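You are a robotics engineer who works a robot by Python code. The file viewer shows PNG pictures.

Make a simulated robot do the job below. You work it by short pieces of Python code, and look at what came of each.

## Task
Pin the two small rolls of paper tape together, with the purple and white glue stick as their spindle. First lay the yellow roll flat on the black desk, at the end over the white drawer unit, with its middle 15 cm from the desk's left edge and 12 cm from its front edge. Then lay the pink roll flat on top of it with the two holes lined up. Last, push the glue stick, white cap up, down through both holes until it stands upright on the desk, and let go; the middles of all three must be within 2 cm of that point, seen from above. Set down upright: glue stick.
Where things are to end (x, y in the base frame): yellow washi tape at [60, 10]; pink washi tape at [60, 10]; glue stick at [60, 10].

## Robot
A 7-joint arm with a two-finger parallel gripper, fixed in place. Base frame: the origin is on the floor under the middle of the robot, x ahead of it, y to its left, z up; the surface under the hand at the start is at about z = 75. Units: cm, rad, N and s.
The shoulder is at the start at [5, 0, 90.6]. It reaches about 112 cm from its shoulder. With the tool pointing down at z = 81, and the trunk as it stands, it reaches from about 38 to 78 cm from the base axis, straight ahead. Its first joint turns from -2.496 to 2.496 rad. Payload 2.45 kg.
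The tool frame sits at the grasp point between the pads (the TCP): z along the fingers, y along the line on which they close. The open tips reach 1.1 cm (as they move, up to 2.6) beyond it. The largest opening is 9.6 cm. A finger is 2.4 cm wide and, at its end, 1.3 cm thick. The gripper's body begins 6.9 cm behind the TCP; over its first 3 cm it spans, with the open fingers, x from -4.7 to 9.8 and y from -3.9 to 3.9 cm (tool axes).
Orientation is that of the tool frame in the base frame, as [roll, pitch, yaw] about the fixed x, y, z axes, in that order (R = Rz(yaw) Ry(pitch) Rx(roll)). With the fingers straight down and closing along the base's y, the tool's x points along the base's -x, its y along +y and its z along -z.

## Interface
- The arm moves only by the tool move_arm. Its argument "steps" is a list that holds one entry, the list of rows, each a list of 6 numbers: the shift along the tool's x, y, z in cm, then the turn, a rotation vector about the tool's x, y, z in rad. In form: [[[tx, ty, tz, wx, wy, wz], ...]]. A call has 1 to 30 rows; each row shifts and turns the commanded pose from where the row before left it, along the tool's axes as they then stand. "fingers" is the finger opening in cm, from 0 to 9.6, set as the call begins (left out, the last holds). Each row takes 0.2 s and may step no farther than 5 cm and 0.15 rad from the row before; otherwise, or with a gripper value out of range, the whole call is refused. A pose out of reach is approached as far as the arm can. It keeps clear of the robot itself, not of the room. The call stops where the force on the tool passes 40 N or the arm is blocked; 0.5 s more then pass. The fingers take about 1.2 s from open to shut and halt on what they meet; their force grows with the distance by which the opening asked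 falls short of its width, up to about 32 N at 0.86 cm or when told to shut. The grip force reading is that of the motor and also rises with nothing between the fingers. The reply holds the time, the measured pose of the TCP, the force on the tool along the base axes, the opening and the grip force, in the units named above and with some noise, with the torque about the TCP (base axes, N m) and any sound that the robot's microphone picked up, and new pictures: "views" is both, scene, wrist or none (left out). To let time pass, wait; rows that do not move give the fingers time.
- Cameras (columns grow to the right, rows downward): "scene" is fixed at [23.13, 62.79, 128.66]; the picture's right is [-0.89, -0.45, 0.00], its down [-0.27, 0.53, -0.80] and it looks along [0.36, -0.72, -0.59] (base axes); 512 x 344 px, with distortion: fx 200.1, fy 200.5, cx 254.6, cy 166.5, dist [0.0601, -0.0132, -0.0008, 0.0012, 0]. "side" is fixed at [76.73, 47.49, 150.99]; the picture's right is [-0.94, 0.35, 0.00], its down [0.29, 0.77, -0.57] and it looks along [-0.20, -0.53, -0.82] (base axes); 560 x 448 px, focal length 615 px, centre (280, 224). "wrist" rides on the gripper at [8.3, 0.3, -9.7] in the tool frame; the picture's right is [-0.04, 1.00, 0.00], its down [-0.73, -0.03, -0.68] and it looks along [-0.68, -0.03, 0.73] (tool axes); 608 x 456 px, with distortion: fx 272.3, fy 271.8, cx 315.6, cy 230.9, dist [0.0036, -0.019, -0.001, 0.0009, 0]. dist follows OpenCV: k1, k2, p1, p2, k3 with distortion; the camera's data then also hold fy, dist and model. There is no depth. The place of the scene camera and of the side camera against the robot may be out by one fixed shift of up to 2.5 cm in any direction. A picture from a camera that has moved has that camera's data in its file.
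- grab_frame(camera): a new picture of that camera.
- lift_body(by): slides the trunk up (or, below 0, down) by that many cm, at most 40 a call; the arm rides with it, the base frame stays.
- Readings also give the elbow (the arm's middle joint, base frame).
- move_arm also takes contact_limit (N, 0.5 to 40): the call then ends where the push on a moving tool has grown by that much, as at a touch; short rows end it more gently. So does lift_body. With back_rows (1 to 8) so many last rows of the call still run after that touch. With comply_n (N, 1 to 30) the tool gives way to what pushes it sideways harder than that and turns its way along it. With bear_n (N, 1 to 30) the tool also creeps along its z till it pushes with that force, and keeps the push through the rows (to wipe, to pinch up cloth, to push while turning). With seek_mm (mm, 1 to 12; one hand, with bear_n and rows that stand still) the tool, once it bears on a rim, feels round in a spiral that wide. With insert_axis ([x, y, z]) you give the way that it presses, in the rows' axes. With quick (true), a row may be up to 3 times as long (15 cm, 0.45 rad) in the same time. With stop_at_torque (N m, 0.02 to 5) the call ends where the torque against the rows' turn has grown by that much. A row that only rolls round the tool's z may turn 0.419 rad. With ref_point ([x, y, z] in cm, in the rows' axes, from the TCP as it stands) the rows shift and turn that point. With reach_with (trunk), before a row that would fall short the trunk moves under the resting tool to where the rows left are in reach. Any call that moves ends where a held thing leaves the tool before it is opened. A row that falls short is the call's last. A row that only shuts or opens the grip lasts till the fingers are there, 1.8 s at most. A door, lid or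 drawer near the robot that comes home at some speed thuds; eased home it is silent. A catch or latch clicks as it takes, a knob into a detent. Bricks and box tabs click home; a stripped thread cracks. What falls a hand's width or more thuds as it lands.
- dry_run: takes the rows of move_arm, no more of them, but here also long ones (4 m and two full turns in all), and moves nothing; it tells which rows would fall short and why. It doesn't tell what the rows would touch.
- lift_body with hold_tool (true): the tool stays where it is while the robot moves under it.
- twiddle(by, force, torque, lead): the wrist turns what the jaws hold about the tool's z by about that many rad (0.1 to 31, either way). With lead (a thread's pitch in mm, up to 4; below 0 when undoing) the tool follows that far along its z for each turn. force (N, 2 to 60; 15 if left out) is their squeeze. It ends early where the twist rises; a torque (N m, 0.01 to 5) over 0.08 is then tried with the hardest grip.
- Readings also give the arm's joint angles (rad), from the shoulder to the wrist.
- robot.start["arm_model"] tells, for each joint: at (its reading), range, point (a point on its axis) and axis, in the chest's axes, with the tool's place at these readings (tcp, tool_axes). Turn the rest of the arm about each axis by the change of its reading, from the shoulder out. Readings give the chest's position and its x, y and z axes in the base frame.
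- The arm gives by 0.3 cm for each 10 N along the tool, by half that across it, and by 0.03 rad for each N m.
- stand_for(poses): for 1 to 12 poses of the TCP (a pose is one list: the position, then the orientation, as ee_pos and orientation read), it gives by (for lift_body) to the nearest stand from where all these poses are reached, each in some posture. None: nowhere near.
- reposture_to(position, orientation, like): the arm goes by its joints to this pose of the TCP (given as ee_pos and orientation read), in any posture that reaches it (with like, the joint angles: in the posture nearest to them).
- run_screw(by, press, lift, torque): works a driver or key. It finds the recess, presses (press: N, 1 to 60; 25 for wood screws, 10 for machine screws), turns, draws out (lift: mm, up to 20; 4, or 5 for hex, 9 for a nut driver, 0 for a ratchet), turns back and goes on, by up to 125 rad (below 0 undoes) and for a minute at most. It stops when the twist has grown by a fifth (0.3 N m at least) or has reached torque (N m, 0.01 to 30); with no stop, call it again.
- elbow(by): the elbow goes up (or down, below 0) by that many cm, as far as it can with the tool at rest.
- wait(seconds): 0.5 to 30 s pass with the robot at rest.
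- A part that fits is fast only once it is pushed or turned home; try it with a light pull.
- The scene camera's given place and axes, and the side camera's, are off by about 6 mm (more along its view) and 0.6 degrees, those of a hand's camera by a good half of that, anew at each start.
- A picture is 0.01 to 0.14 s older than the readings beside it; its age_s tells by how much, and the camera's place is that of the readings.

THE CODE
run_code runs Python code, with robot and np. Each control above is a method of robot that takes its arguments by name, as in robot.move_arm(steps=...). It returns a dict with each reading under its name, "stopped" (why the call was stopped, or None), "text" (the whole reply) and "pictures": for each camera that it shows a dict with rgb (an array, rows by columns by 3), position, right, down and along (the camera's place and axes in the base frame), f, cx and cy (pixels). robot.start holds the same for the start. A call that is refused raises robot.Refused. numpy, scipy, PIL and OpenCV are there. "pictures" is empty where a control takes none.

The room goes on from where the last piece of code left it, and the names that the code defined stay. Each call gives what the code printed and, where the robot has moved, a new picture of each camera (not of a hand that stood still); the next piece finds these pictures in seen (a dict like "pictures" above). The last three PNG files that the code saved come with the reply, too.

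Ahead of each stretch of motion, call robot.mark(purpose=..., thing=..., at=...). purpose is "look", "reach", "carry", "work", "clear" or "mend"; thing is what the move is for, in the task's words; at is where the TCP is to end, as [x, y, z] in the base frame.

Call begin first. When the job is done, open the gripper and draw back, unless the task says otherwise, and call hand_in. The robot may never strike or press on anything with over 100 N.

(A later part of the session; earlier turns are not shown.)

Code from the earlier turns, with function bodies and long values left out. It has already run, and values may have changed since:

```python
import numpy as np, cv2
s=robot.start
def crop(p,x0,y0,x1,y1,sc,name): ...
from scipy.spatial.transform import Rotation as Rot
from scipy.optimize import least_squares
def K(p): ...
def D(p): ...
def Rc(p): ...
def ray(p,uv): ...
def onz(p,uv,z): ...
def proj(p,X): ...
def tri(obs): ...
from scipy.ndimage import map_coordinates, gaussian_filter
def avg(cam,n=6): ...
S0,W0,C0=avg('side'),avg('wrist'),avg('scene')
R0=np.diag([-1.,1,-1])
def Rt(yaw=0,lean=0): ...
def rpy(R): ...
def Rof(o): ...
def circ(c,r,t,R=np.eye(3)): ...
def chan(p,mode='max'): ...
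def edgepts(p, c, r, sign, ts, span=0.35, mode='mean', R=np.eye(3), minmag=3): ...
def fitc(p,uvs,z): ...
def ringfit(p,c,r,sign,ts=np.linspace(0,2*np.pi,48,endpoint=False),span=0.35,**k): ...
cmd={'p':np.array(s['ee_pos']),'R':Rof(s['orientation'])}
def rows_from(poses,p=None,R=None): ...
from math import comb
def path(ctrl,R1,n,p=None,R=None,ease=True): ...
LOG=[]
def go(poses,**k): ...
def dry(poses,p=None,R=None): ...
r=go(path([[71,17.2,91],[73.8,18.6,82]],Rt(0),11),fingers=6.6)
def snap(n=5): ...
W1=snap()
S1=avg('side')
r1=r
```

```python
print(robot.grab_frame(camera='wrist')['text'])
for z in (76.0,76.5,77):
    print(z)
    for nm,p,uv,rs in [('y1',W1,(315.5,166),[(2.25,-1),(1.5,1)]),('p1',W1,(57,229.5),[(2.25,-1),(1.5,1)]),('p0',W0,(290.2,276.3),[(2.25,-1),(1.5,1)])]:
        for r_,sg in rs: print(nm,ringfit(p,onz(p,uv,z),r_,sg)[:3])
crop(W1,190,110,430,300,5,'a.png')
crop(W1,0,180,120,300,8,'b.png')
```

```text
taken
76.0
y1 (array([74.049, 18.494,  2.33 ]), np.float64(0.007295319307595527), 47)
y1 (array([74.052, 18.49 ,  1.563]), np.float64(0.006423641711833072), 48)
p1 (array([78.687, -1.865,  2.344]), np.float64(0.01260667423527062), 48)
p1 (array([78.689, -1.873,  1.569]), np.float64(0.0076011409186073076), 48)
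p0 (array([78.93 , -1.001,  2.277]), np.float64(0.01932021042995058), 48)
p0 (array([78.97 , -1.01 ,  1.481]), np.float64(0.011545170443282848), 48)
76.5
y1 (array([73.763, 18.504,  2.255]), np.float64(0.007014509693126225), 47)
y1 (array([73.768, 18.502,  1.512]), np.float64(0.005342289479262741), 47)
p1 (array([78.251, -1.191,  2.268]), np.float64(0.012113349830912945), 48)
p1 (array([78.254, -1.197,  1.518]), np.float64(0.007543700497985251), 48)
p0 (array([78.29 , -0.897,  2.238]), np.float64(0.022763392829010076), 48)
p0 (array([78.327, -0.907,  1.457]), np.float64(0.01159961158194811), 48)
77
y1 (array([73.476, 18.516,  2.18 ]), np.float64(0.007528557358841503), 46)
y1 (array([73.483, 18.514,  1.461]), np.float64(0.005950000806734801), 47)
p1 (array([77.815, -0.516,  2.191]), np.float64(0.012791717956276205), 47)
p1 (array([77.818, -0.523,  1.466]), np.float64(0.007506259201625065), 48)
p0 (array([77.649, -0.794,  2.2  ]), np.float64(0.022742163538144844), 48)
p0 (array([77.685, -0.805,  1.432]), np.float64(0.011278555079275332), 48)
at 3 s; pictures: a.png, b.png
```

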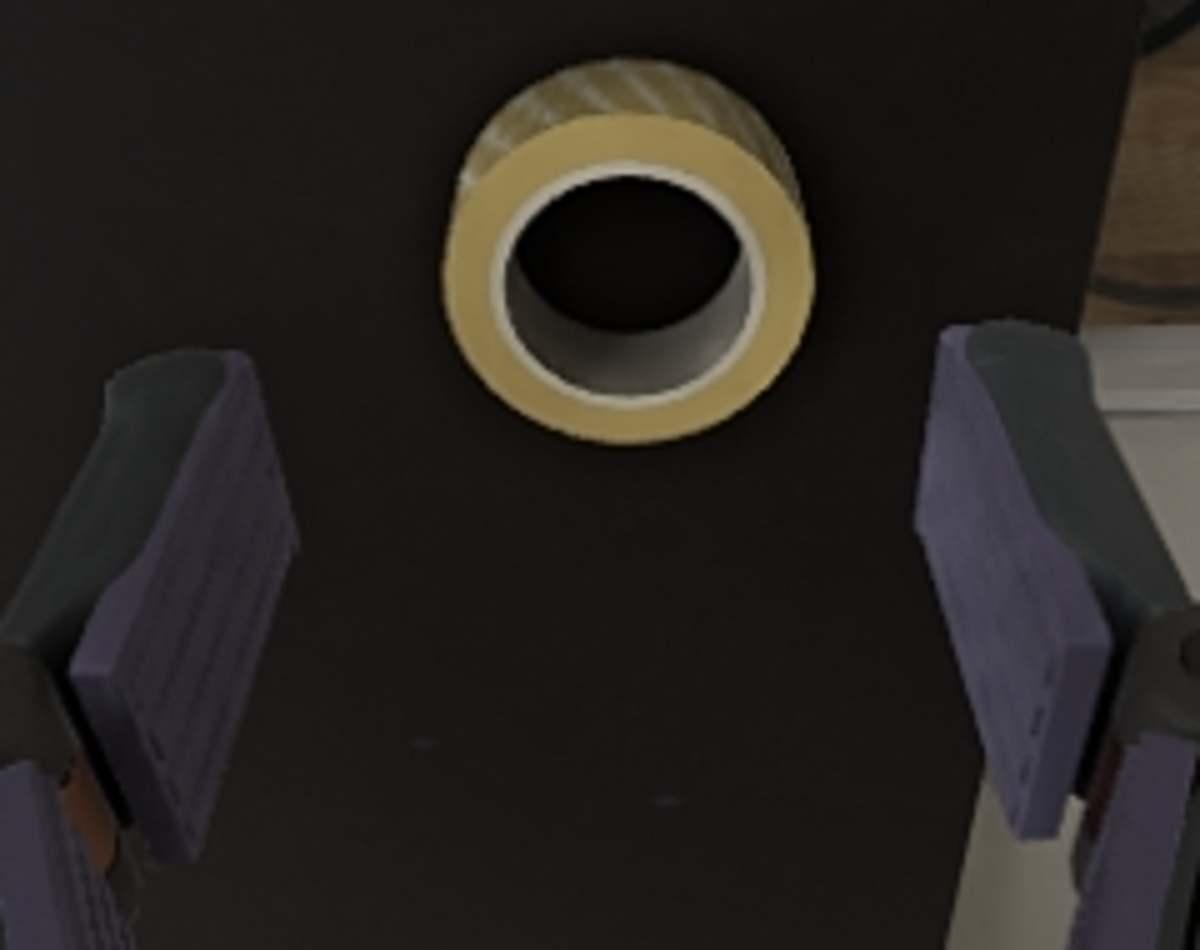

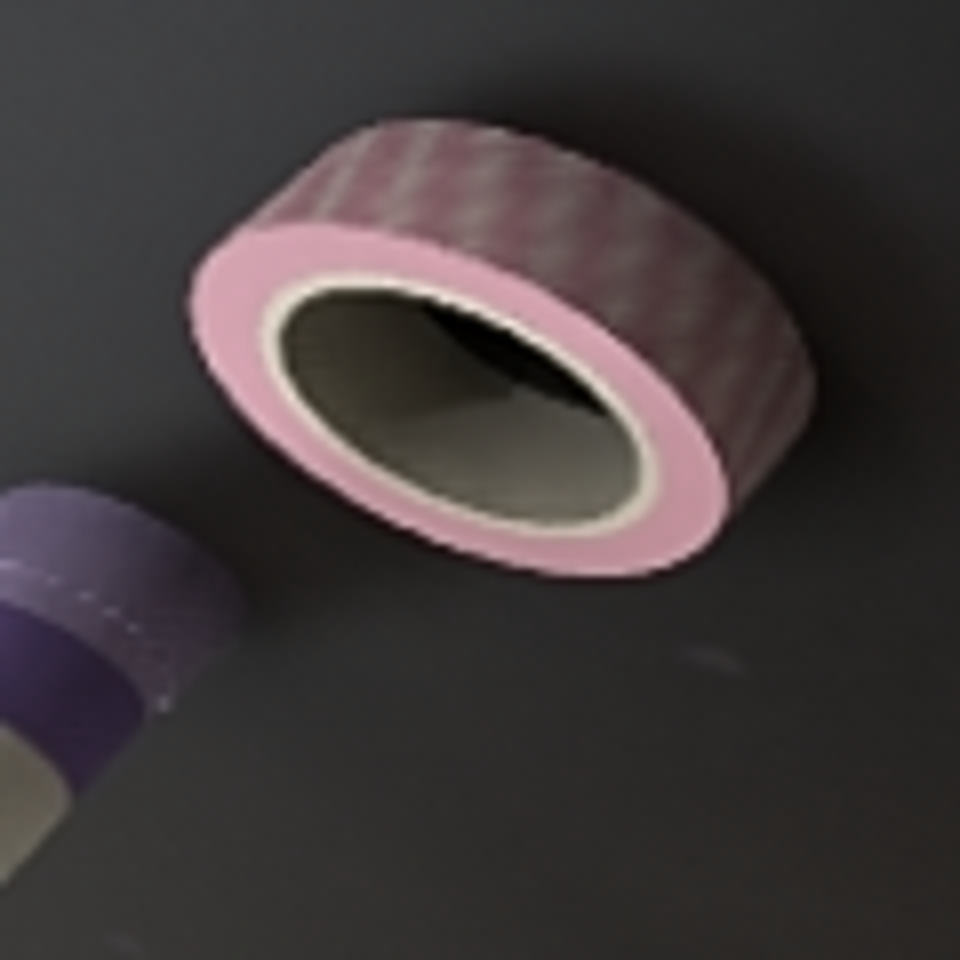

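```python
def toolcam(p,r):
    R=Rof(r['orientation']); q=dict(p)
    q['position']=R.T@(p['position']-np.array(r['ee_pos']))
    for k in('right','down','along'): q[k]=R.T@p[k]
    return q
T1=toolcam(W1,r1);T0=toolcam(W0,s);print(T1['position'],T0['position'],toolcam(seen['wrist'],r1)['position'],Rc(T1),Rc(T0))
cv=lambda x,y:(190+x/5-.5,110+y/5-.5)
L=[cv(247,355),cv(299,540),cv(108,675),cv(197,858)];Rr=[cv(940,330),cv(915,522),cv(1067,648),cv(1020,838)]
def pair(T,a,b,w):
    f=lambda q:np.r_[proj(T,q-[0,w/2,0])[0]-a,proj(T,q+[0,w/2,0])[0]-b]
    o=least_squares(f,np.zeros(3));return o.x,o.fun
for a,b in zip(L,Rr): print(pair(T1,a,b,6.57))
cv=lambda x,y:(x/2-.5,y/2-.5)
for a,b in zip([cv(404,389),cv(434,464),cv(323,538),cv(368,607)],[cv(834,375),cv(812,453),cv(909,516),cv(875,596)]): print(pair(T1,a,b,9.62))
# ring height: bottom outer edge on the near side, bottom inner edge on the far side
c=np.array([73.765,18.503,75.0])
uv=edgepts(W1,c,2.25,-1,np.linspace(2.3,4.0,15),0.25); uv2=edgepts(W1,c,1.5,1,np.linspace(-.9,.9,15),0.25)
for u,r_ in((uv,2.255),(uv2,1.51)):
    print(least_squares(lambda z:[np.linalg.norm(onz(W1,x,z[0])[:2]-c[:2])-r_ for x in u],[75.]).x)
```

```text
[ 8.31   0.219 -9.62 ] [ 8.19   0.308 -9.498] [ 8.31   0.219 -9.62 ] [[-0.041 -0.735 -0.677]
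 [ 0.999 -0.029 -0.029]
 [ 0.001 -0.678  0.735]] [[-0.042 -0.735 -0.677]
 [ 0.999 -0.03  -0.03 ]
 [ 0.002 -0.678  0.735]]
(array([ 1.435, -0.453,  1.556]), array([-0.003, -0.096,  0.003,  0.095]))
(array([-0.908, -0.445,  1.593]), array([ 0.002,  0.078, -0.002, -0.077]))
(array([ 1.742, -0.388, -3.03 ]), array([-0.002, -0.06 ,  0.002,  0.058]))
(array([-0.446, -0.353, -2.948]), array([-0.002, -0.076,  0.002,  0.075]))
(array([ 1.409, -0.431,  0.548]), array([ 0.003,  0.082, -0.003, -0.08 ]))
(array([-0.975, -0.459,  0.629]), array([-0.   , -0.008,  0.   ,  0.008]))
(array([ 1.511, -0.413, -3.785]), array([-0.042, -1.852,  0.048,  1.791]))
(array([-0.597, -0.425, -3.83 ]), array([-0.002, -0.101,  0.002,  0.098]))
[74.939]
[74.955]
at 3 s; pictures: none, as the robot has not moved
```

```python
def rebase(): cmd['p']=np.array(LOG[-1]['ee_pos'])
rebase()
robot.mark(purpose='reach',thing='yellow roll of paper tape',at=[73.85,18.93,77.7])
r=go(path([[73.85,18.93,80],[73.85,18.93,77.7]],Rt(0),5))
W2=snap();r2=r
print(ringfit(W2,[73.76,18.5,76.5],1.5,1)[:3],toolcam(W2,r2)['position'])
crop(W2,190,110,430,300,5,'a.png')
```

```text
t: 4.1
ee_pos: [74.03, 18.9, 77.83]
orientation: [3.14, 0.0, 3.142]
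wrist_force: [-0.7, 0.2, -0.4]
moment: [0.03, -0.02, -0.01]
opening: 6.57
gripper_force: 0.1
joint angles: [0.084, 0.496, -0.239, 0.045, 0.04, 0.489, 0.389]
elbow: [53.76, 9.99, 110.31]
joints allow a turn about the tool's z of: [2.793, -3.316]
trunk travel left (down, up): [-56.6, 7.4]
chest position: [0.06, -0.01, 99.01]
chest axes: [[1.0, 0.0, -0.0001], [0.0, 1.0, -0.0002], [0.0001, 0.0002, 1.0]]
cmd [73.85 18.93 77.7 ] rot err [0.002 0.    0.   ]
(array([73.87 , 18.454,  1.533]), np.float64(0.002473922883919233), 48) [ 8.23   0.099 -9.56 ]
at 4 s; pictures: scene, wrist, side, a.png
```

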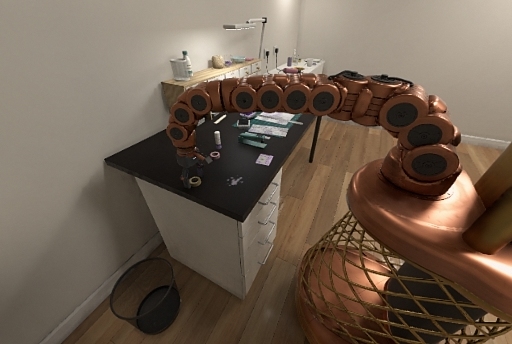

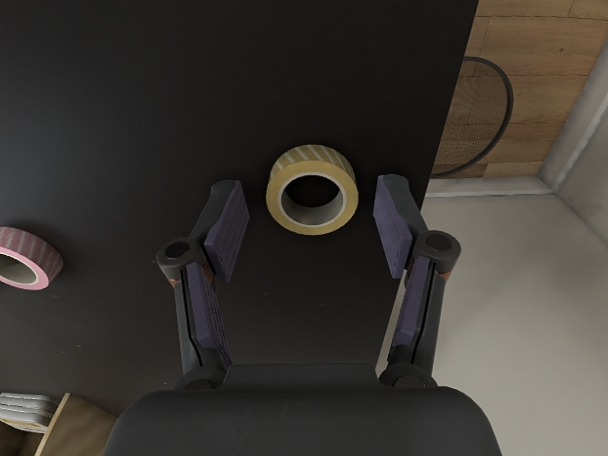

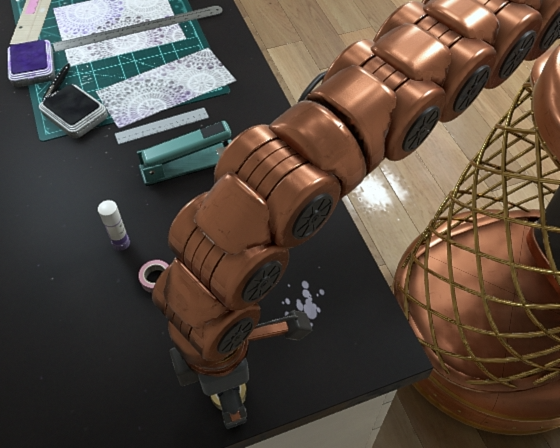

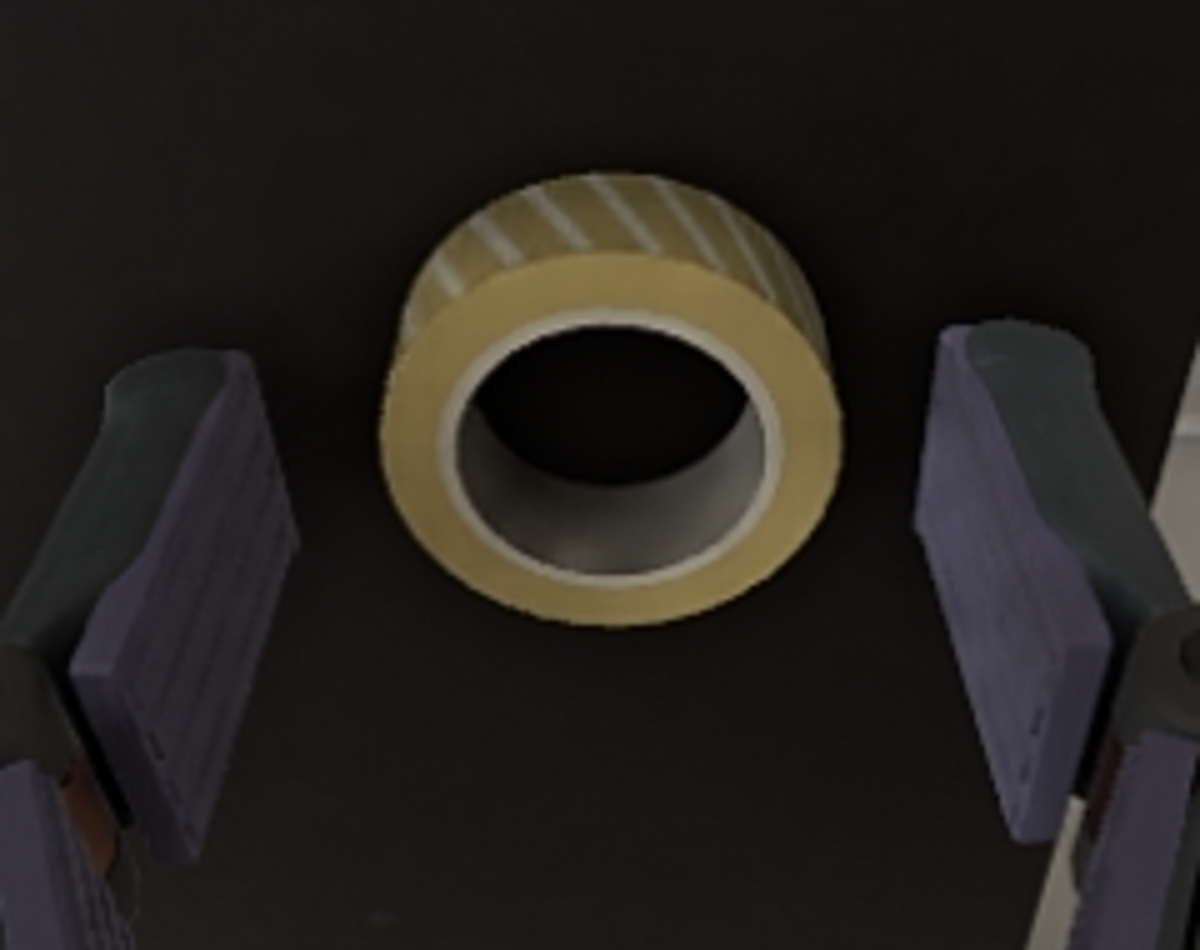

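```python
cmd['p']=np.array([74.05,18.86,77.94])
r=go([(cmd['p'],cmd['R'])],fingers=4.0)
W3=snap();r3=r
print(ringfit(W3,[73.76,18.5,76.5],1.5,1)[:3],toolcam(W3,r3)['position'],W3['position'],W2['position'])
crop(W3,190,110,430,300,5,'a.png')
```

```text
t: 4.8
ee_pos: [74.03, 18.92, 77.81]
orientation: [-3.142, 0.0, 3.142]
wrist_force: [0.7, -0.6, -0.4]
mean force: [0.01, -0.09, -0.13]
moment: [-0.01, -0.02, 0.0]
opening: 4.35
gripper_force: 9.6
joint angles: [0.084, 0.496, -0.239, 0.045, 0.038, 0.489, 0.389]
elbow: [53.76, 9.99, 110.31]
joints allow a turn about the tool's z of: [2.793, -3.316]
trunk travel left (down, up): [-56.6, 7.4]
chest position: [0.06, -0.02, 99.01]
chest axes: [[1.0, 0.0, -0.0001], [0.0, 1.0, -0.0002], [0.0001, 0.0002, 1.0]]
cmd [74.05 18.86 77.94] rot err [0. 0. 0.]
(array([73.858, 18.333,  1.532]), np.float64(0.008433732834928431), 48) [ 8.23   0.077 -9.56 ] [65.8  18.99 87.37] [65.8  18.98 87.39]
at 5 s; pictures: scene, wrist, side, a.png
```

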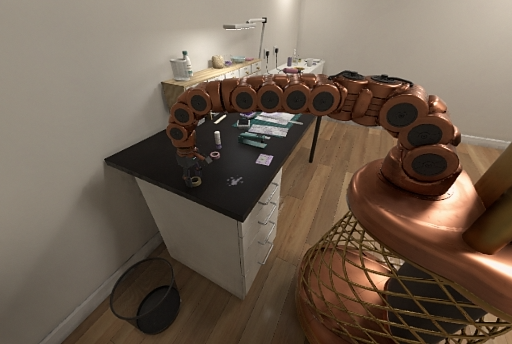

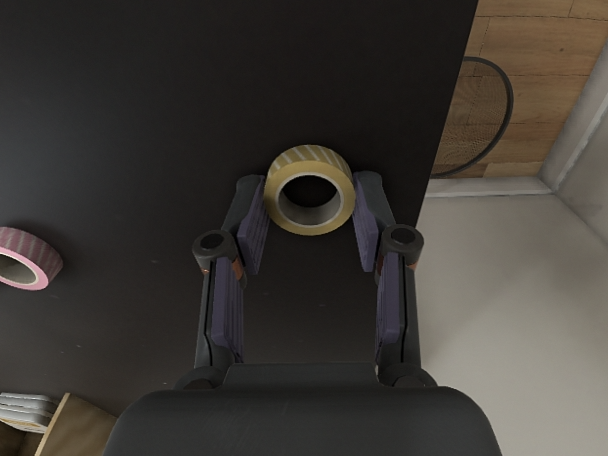

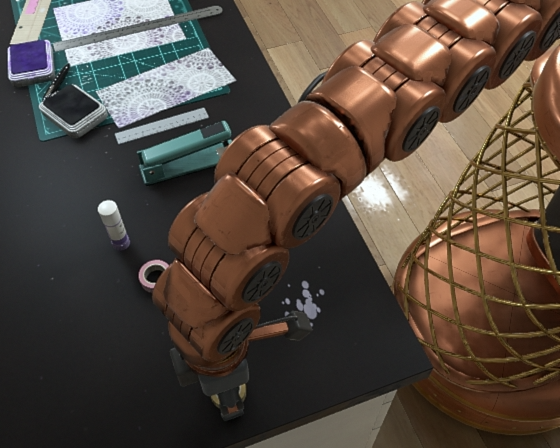

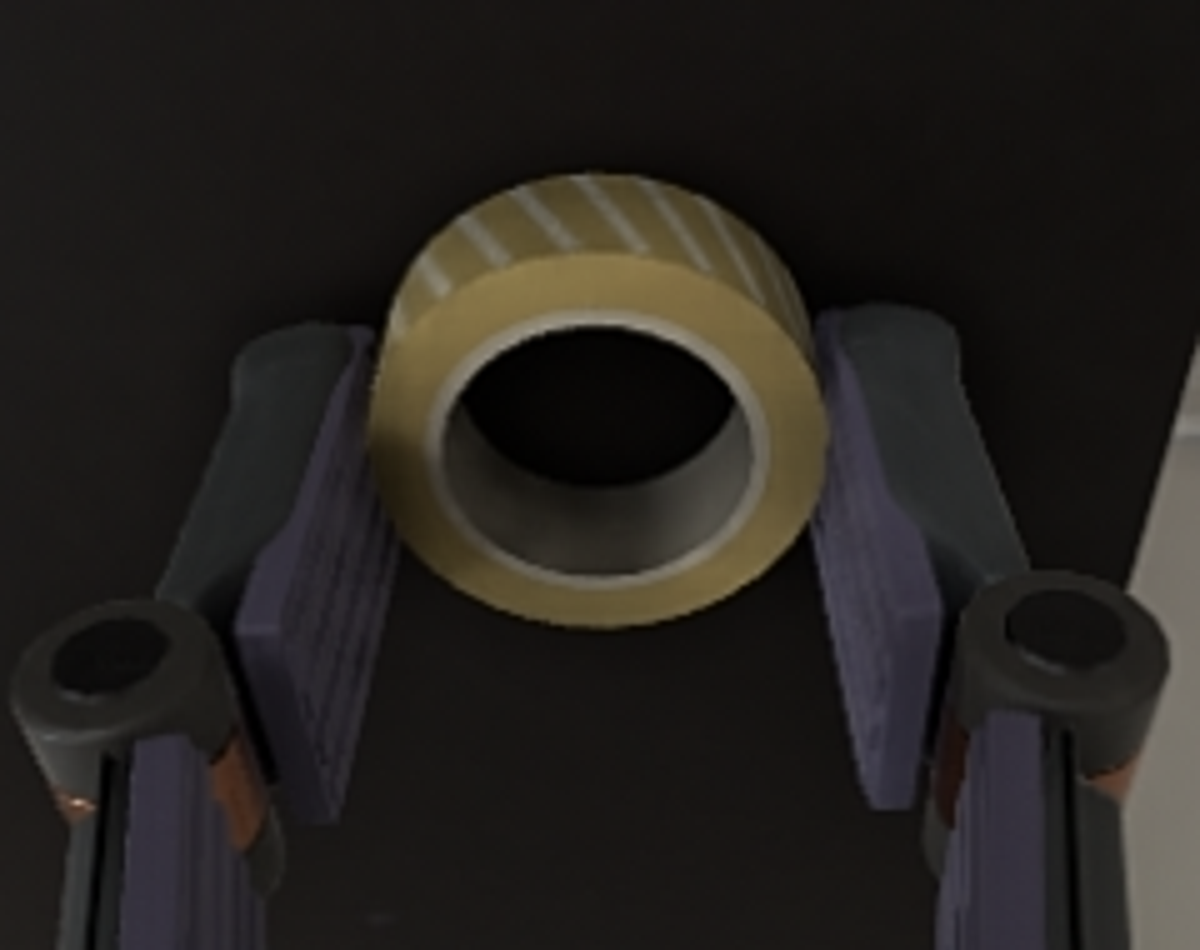

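```python
robot.mark(purpose='carry',thing='yellow roll of paper tape',at=[60.1,10,77.8])
r=go(path([[74.05,18.86,83.5],[60.1,10,83.5],[60.1,10,78.6]],Rt(0),12))
W4=snap();r4=r;S4=avg('side')
print(W4['position'])
crop(W4,190,60,430,300,4,'a.png')
```

```text
t: 7.6
ee_pos: [60.14, 9.99, 78.55]
orientation: [-3.14, -0.004, 3.14]
wrist_force: [-0.2, 0.1, 0.6]
moment: [-0.02, -0.01, -0.05]
opening: 4.35
gripper_force: 9.6
joint angles: [0.044, 0.298, -0.23, 0.365, 0.407, 0.26, 0.028]
elbow: [45.96, 9.5, 121.98]
joints allow a turn about the tool's z of: [2.967, -3.316]
trunk travel left (down, up): [-56.6, 7.4]
chest position: [0.06, -0.02, 99.01]
chest axes: [[1.0, 0.0, 0.0], [0.0, 1.0, -0.0001], [0.0, 0.0001, 1.0]]
cmd [60.1 10.  78.6] rot err [-0.002  0.004 -0.002]
[51.87 10.17 88.19]
at 8 s; pictures: scene, wrist, side, a.png
```

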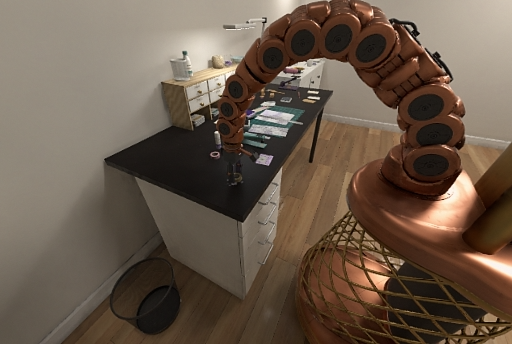

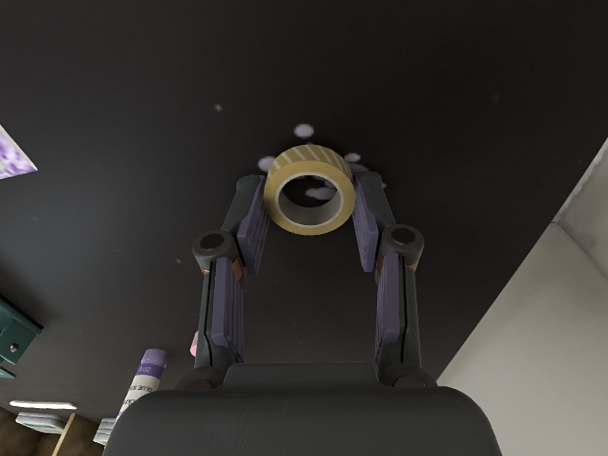

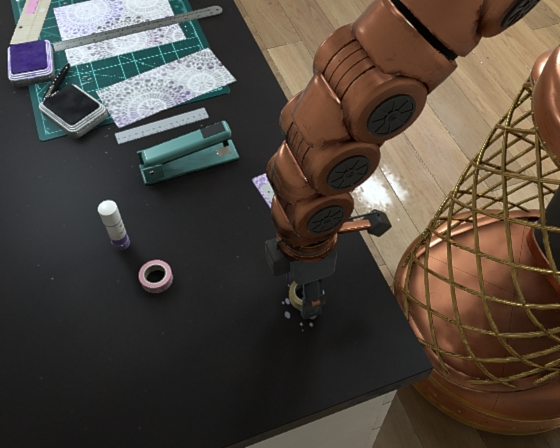

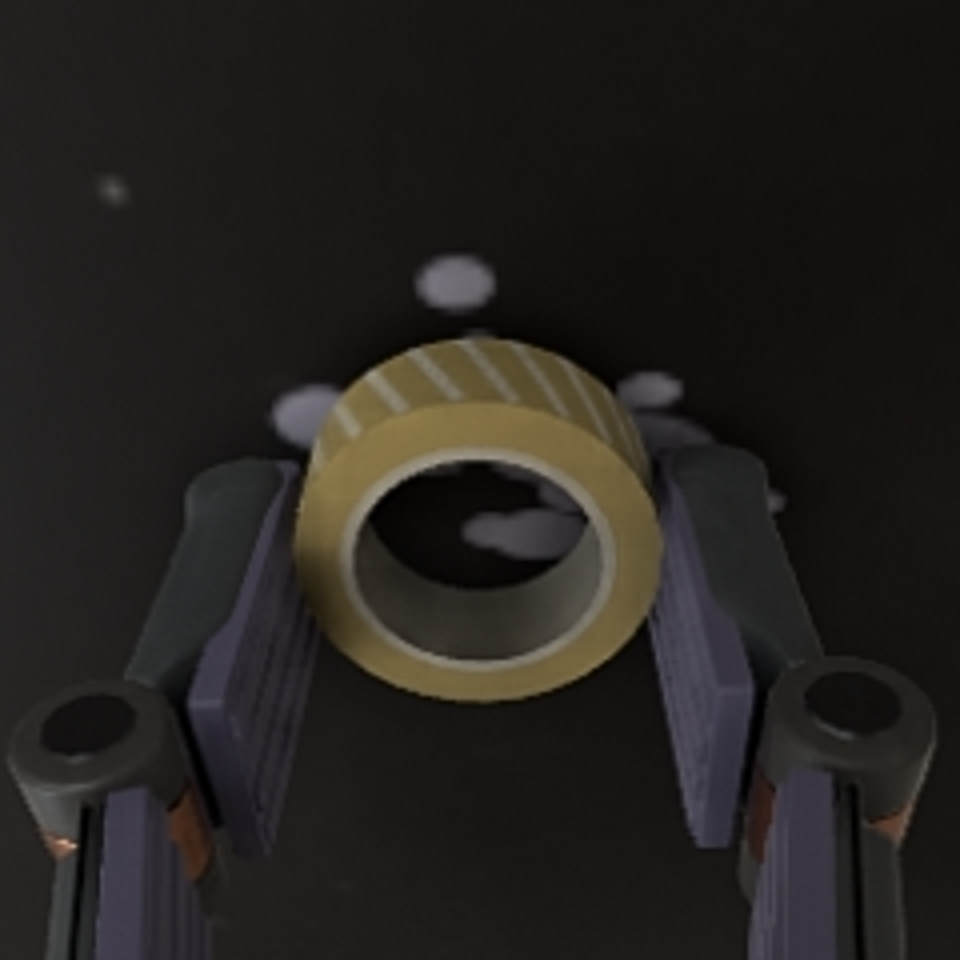

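```python
def down(ds,dxy=(0,0),nxy=1,**k):
    p=cmd['p'].copy();poses=[]
    for i,d in enumerate(ds):
        p=p+[*(np.array(dxy)/nxy*(i<nxy)),-d];poses.append((p,cmd['R']))
    return go(poses,**k)
r=down([.3,.25,.15,.1,.08],contact_limit=2.5)
W5=snap();r5=r;print(W5['position'])
crop(W5,190,60,430,300,4,'a.png')
```

```text
t: 9.3
ee_pos: [60.14, 9.96, 77.62]
orientation: [-3.141, -0.002, 3.14]
wrist_force: [0.2, -0.6, 0.7]
moment: [0.0, -0.03, 0.0]
opening: 4.35
gripper_force: 9.3
joint angles: [0.042, 0.304, -0.23, 0.367, 0.407, 0.253, 0.028]
elbow: [46.03, 9.77, 121.27]
joints allow a turn about the tool's z of: [2.967, -3.316]
trunk travel left (down, up): [-56.6, 7.4]
chest position: [0.05, -0.02, 99.01]
chest axes: [[1.0, 0.0, 0.0], [0.0, 1.0, -0.0001], [0.0, 0.0001, 1.0]]
stopped in row 5: the force on the tool changed by as much as was asked; the commanded pose now lies on the row's line, as far along as the tool got
cmd [60.14  9.96 77.62] rot err [0. 0. 0.]
[51.88 10.2  87.38]
at 9 s; pictures: scene, wrist, side, a.png
```

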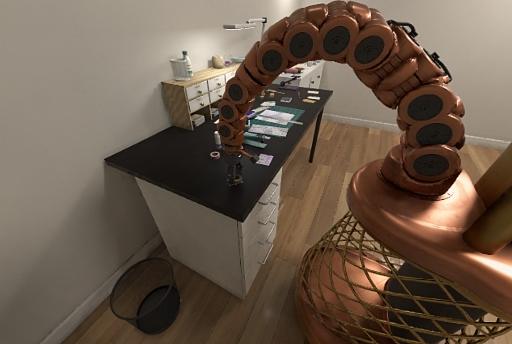

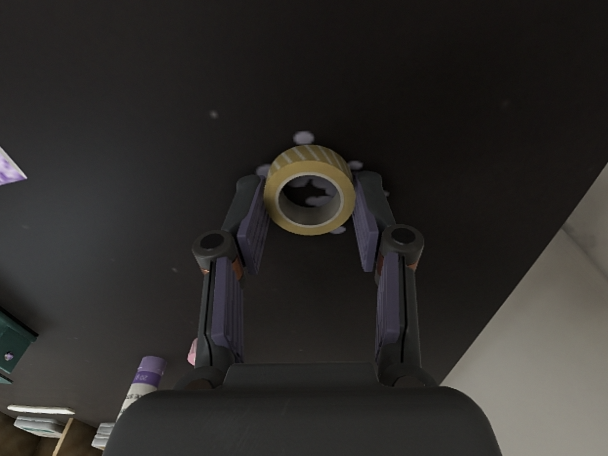

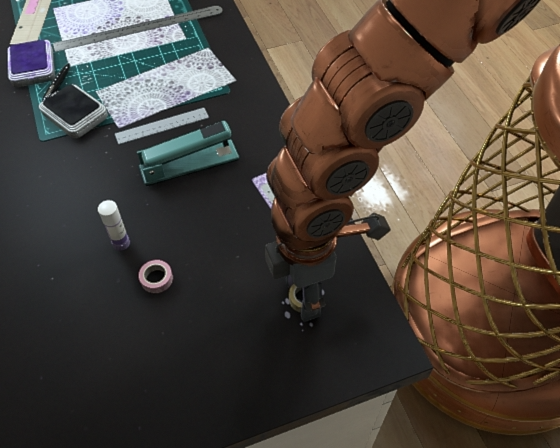

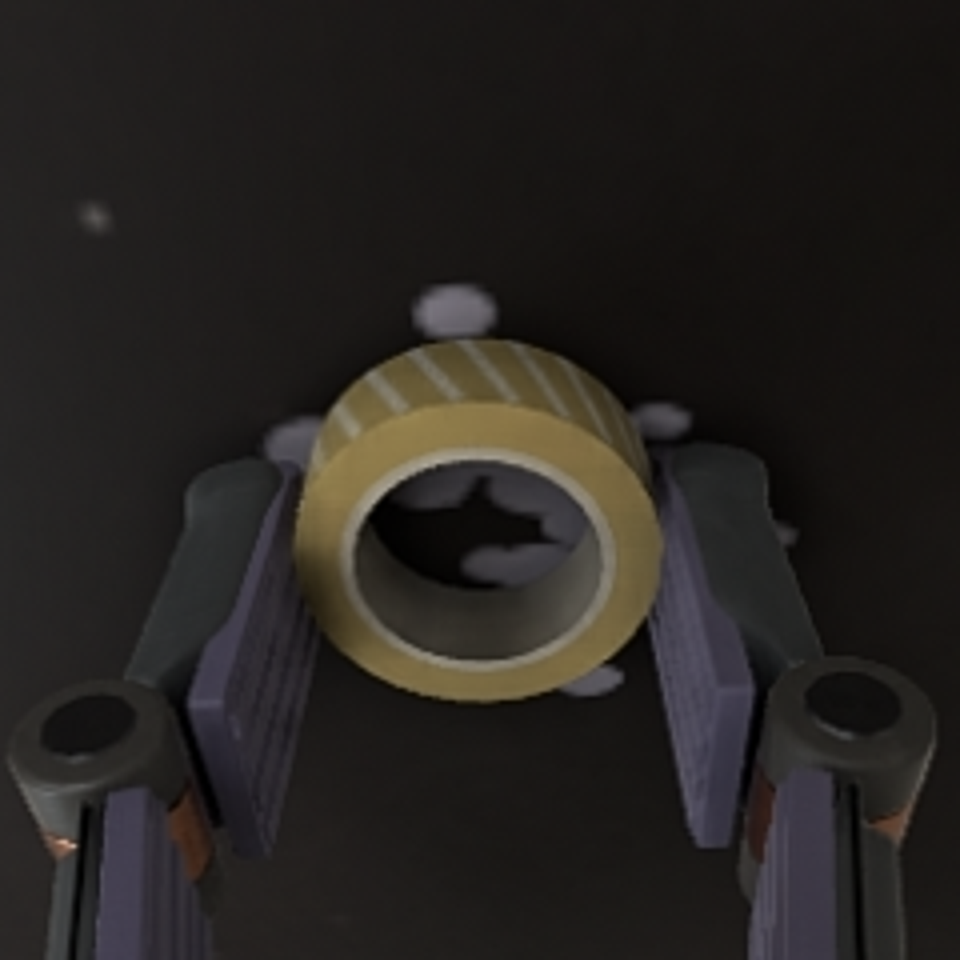

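```python
cmd['p']=np.array([60.1,10,77.75]);cmd['R']=Rt(0)
robot.mark(purpose='clear',thing='yellow roll of paper tape',at=[60.1,10,77.75])
r=go([(cmd['p'],cmd['R'])],fingers=6.6)
W6=snap();r6=r
print(W6['position'],ringfit(W6,[59.8,9.5,76.7],1.5,1)[:3],ringfit(W5,[59.8,9.5,76.7],1.5,1)[:3])
robot.mark(purpose='reach',thing='pink roll of paper tape',at=[78.3,-0.6,77.9])
pp=path([[60.1,10,85],[66,6,85],[76,0.6,84.5],[78.3,-0.6,81.2]],Rt(-15),11)
dry(pp)
r=go(pp)
W7=snap();r7=r;S7=avg('side')
print(W7['position'])
for z in(76.5,76.7): print(ringfit(W7,[78.2,-1.1,z],1.5,1,span=.6)[:3])
crop(W7,190,60,430,300,4,'a.png')
```

```text
t: 10.0
ee_pos: [60.14, 9.97, 77.61]
orientation: [-3.141, -0.002, 3.14]
wrist_force: [0.3, 0.1, 1.3]
mean force: [-0.19, -0.17, 0.56]
moment: [0.0, 0.03, 0.0]
opening: 6.59
gripper_force: 0.1
joint angles: [0.042, 0.304, -0.23, 0.367, 0.407, 0.253, 0.028]
elbow: [46.03, 9.77, 121.27]
joints allow a turn about the tool's z of: [2.967, -3.316]
trunk travel left (down, up): [-56.6, 7.4]
chest position: [0.05, -0.02, 99.01]
chest axes: [[1.0, 0.0, 0.0], [0.0, 1.0, -0.0001], [0.0, 0.0001, 1.0]]
cmd [60.1  10.   77.75] rot err [-0.001  0.002 -0.002]
[51.88 10.21 87.37] (array([59.775,  9.563,  1.502]), np.float64(0.005442665407367708), 48) (array([59.78 ,  9.564,  1.503]), np.float64(0.0017232412930272556), 48)
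every row is in reach
t: 12.7
ee_pos: [78.32, -0.55, 81.0]
orientation: [-3.137, -0.003, 2.881]
wrist_force: [0.9, 0.7, 0.7]
moment: [0.0, 0.02, -0.01]
opening: 6.59
gripper_force: 0.0
joint angles: [0.234, 0.51, -0.155, -0.005, 0.009, 0.545, 0.335]
elbow: [55.81, -2.47, 110.6]
joints allow a turn about the tool's z of: [2.793, -3.316]
trunk travel left (down, up): [-56.6, 7.4]
chest position: [0.05, -0.02, 99.01]
chest axes: [[1.0, -0.0001, 0.0], [0.0001, 1.0, -0.0001], [0.0, 0.0001, 1.0]]
cmd [78.3 -0.6 81.2] rot err [-0.004  0.004  0.001]
[70.54  1.9  90.7 ]
(array([78.188, -0.591,  1.518]), np.float64(0.004456736950275597), 48)
(array([78.08 , -0.557,  1.498]), np.float64(0.004843644267371383), 48)
at 13 s; pictures: scene, wrist, side, a.png
```

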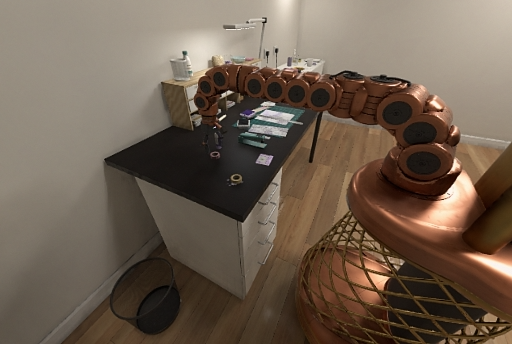

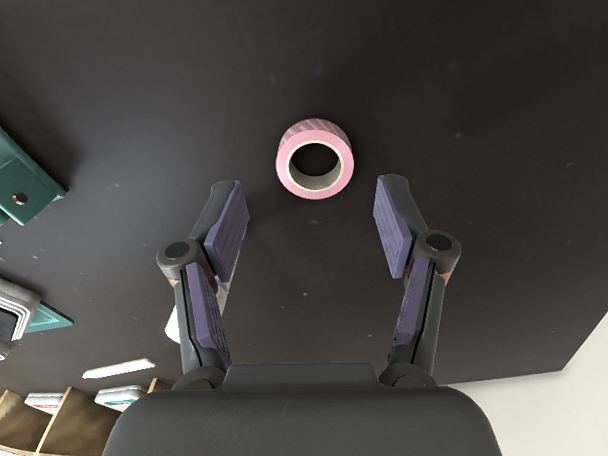

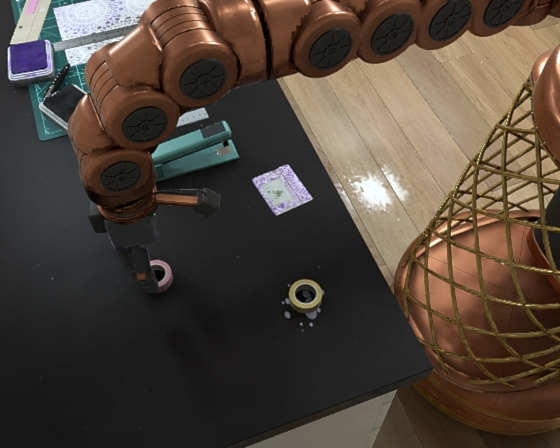

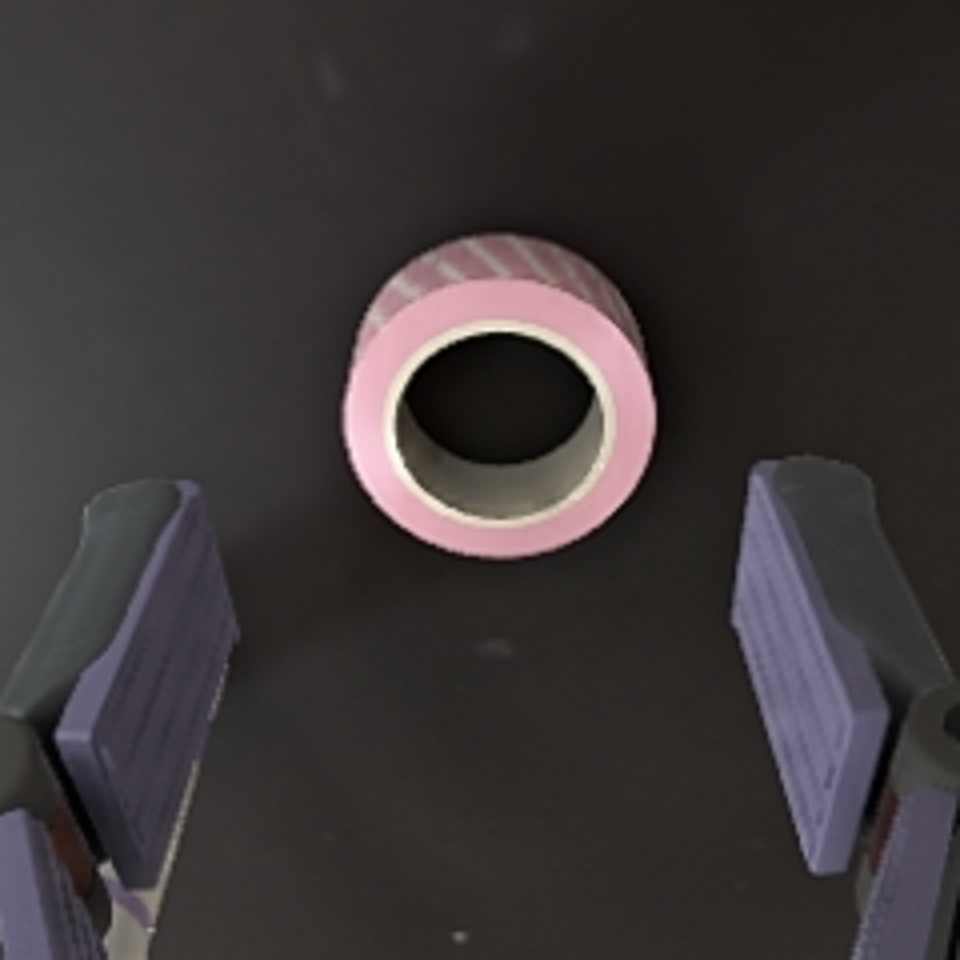

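```python
Xy=Rc(W5).T@(np.array([59.78,9.564,76.7])-W5['position'])
want=np.array([78.09,-0.56,76.7])-Rc(W7)@Xy
d=want-W7['position'];print(d)
print('yellow in side',ringfit(S7,onz(S7,(305.5,293),76.5),1.5,1)[:3])
tgt=cmd['p']+d
robot.mark(purpose='reach',thing='pink roll of paper tape',at=list(map(float,tgt)))
r=go(path([tgt+[0,0,2],tgt],Rt(-15),5))
W8=snap();r8=r
q=ringfit(W8,[78.1,-.56,76.7],1.5,1);print(W8['position'],q[:3])
print('residual',np.array([*q[0][:2],76.7])-Rc(W8)@Xy-W8['position'])
crop(W8,190,110,430,300,5,'a.png')
```

```text
[ 0.097  0.217 -3.315]
yellow in side (array([59.454, 11.075,  1.446]), np.float64(0.009651312424012404), 48)
t: 14.0
ee_pos: [78.51, -0.41, 77.9]
orientation: [-3.137, -0.002, 2.881]
wrist_force: [0.1, -1.0, -0.4]
moment: [0.0, 0.01, 0.04]
opening: 6.59
gripper_force: 0.1
joint angles: [0.229, 0.525, -0.154, -0.002, -0.005, 0.525, 0.339]
elbow: [55.82, -1.99, 108.68]
joints allow a turn about the tool's z of: [2.793, -3.316]
trunk travel left (down, up): [-56.6, 7.4]
chest position: [0.06, -0.02, 99.01]
chest axes: [[1.0, 0.0, -0.0001], [0.0, 1.0, -0.0001], [0.0001, 0.0001, 1.0]]
cmd [78.397 -0.383 77.885] rot err [-0.004  0.003  0.001]
[70.57  2.06 87.33] (array([77.979, -0.622,  1.487]), np.float64(0.004159794755468682), 48)
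residual [-0.069 -0.006  0.038]
at 14 s; pictures: scene, wrist, side, a.png
```

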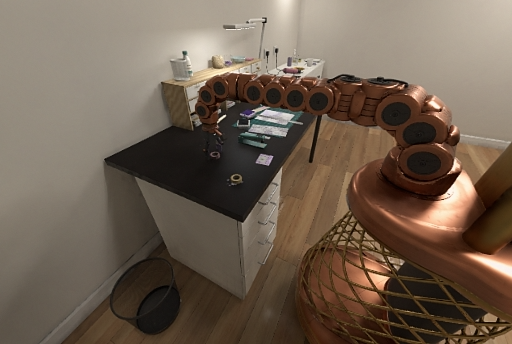

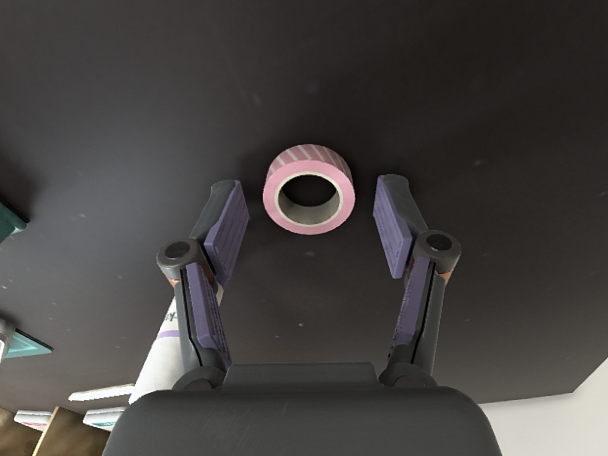

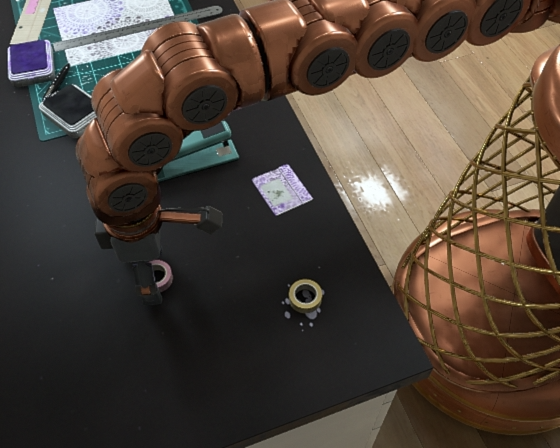

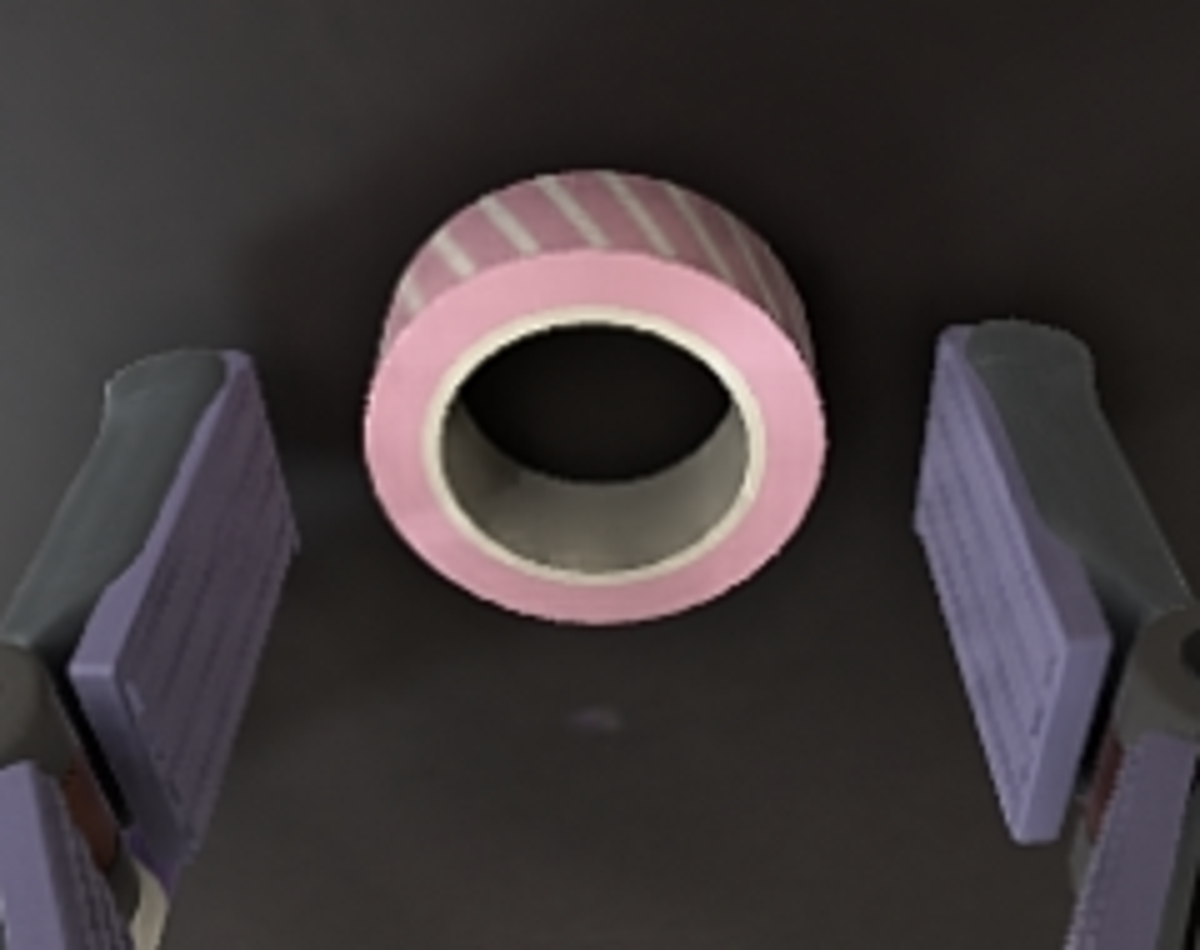

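```python
r=go([(cmd['p'],cmd['R'])],fingers=4.0)
W9=snap();r9=r
assert 4.15<r['opening']<4.6
robot.mark(purpose='carry',thing='pink roll of paper tape',at=[60.1,10,79.25])
r=go(path([cmd['p']+[-0.5,0.2,5.5],[60.5,9.8,84.5],[60.1,10,80.1]],Rt(0),13))
W10=snap();r10=r;S10=avg('side')
print(W9['position'],W10['position'])
crop(W10,240,120,380,260,7,'a.png')
```

```text
t: 14.8
ee_pos: [78.52, -0.4, 77.93]
orientation: [-3.137, -0.002, 2.881]
wrist_force: [1.2, -0.6, 0.0]
mean force: [-0.18, 0.12, 0.03]
moment: [0.01, -0.02, -0.02]
opening: 4.27
gripper_force: 7.6
joint angles: [0.229, 0.525, -0.154, -0.002, -0.005, 0.525, 0.339]
elbow: [55.62, -2.16, 108.4]
joints allow a turn about the tool's z of: [2.793, -3.316]
trunk travel left (down, up): [-56.6, 7.4]
chest position: [0.06, -0.02, 99.01]
chest axes: [[1.0, 0.0, -0.0001], [0.0, 1.0, -0.0001], [0.0001, 0.0001, 1.0]]
cmd [78.397 -0.383 77.885] rot err [-0.004  0.003  0.001]
t: 17.9
ee_pos: [60.06, 10.01, 80.09]
orientation: [-3.139, 0.004, -3.139]
wrist_force: [0.2, 0.2, 0.4]
moment: [0.0, -0.02, -0.01]
opening: 4.27
gripper_force: 7.3
joint angles: [0.045, 0.286, -0.237, 0.367, 0.422, 0.269, 0.021]
elbow: [45.17, 9.87, 123.21]
joints allow a turn about the tool's z of: [2.967, -3.316]
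trunk travel left (down, up): [-56.6, 7.4]
chest position: [0.03, 0.05, 98.83]
chest axes: [[1.0, 0.0, -0.0001], [0.0, 1.0, -0.0001], [0.0001, 0.0001, 1.0]]
cmd [60.1 10.  80.1] rot err [-0.003 -0.004  0.003]
[70.57  2.07 87.35] [51.78 10.31 89.57]
at 18 s; pictures: scene, wrist, side, a.png
```

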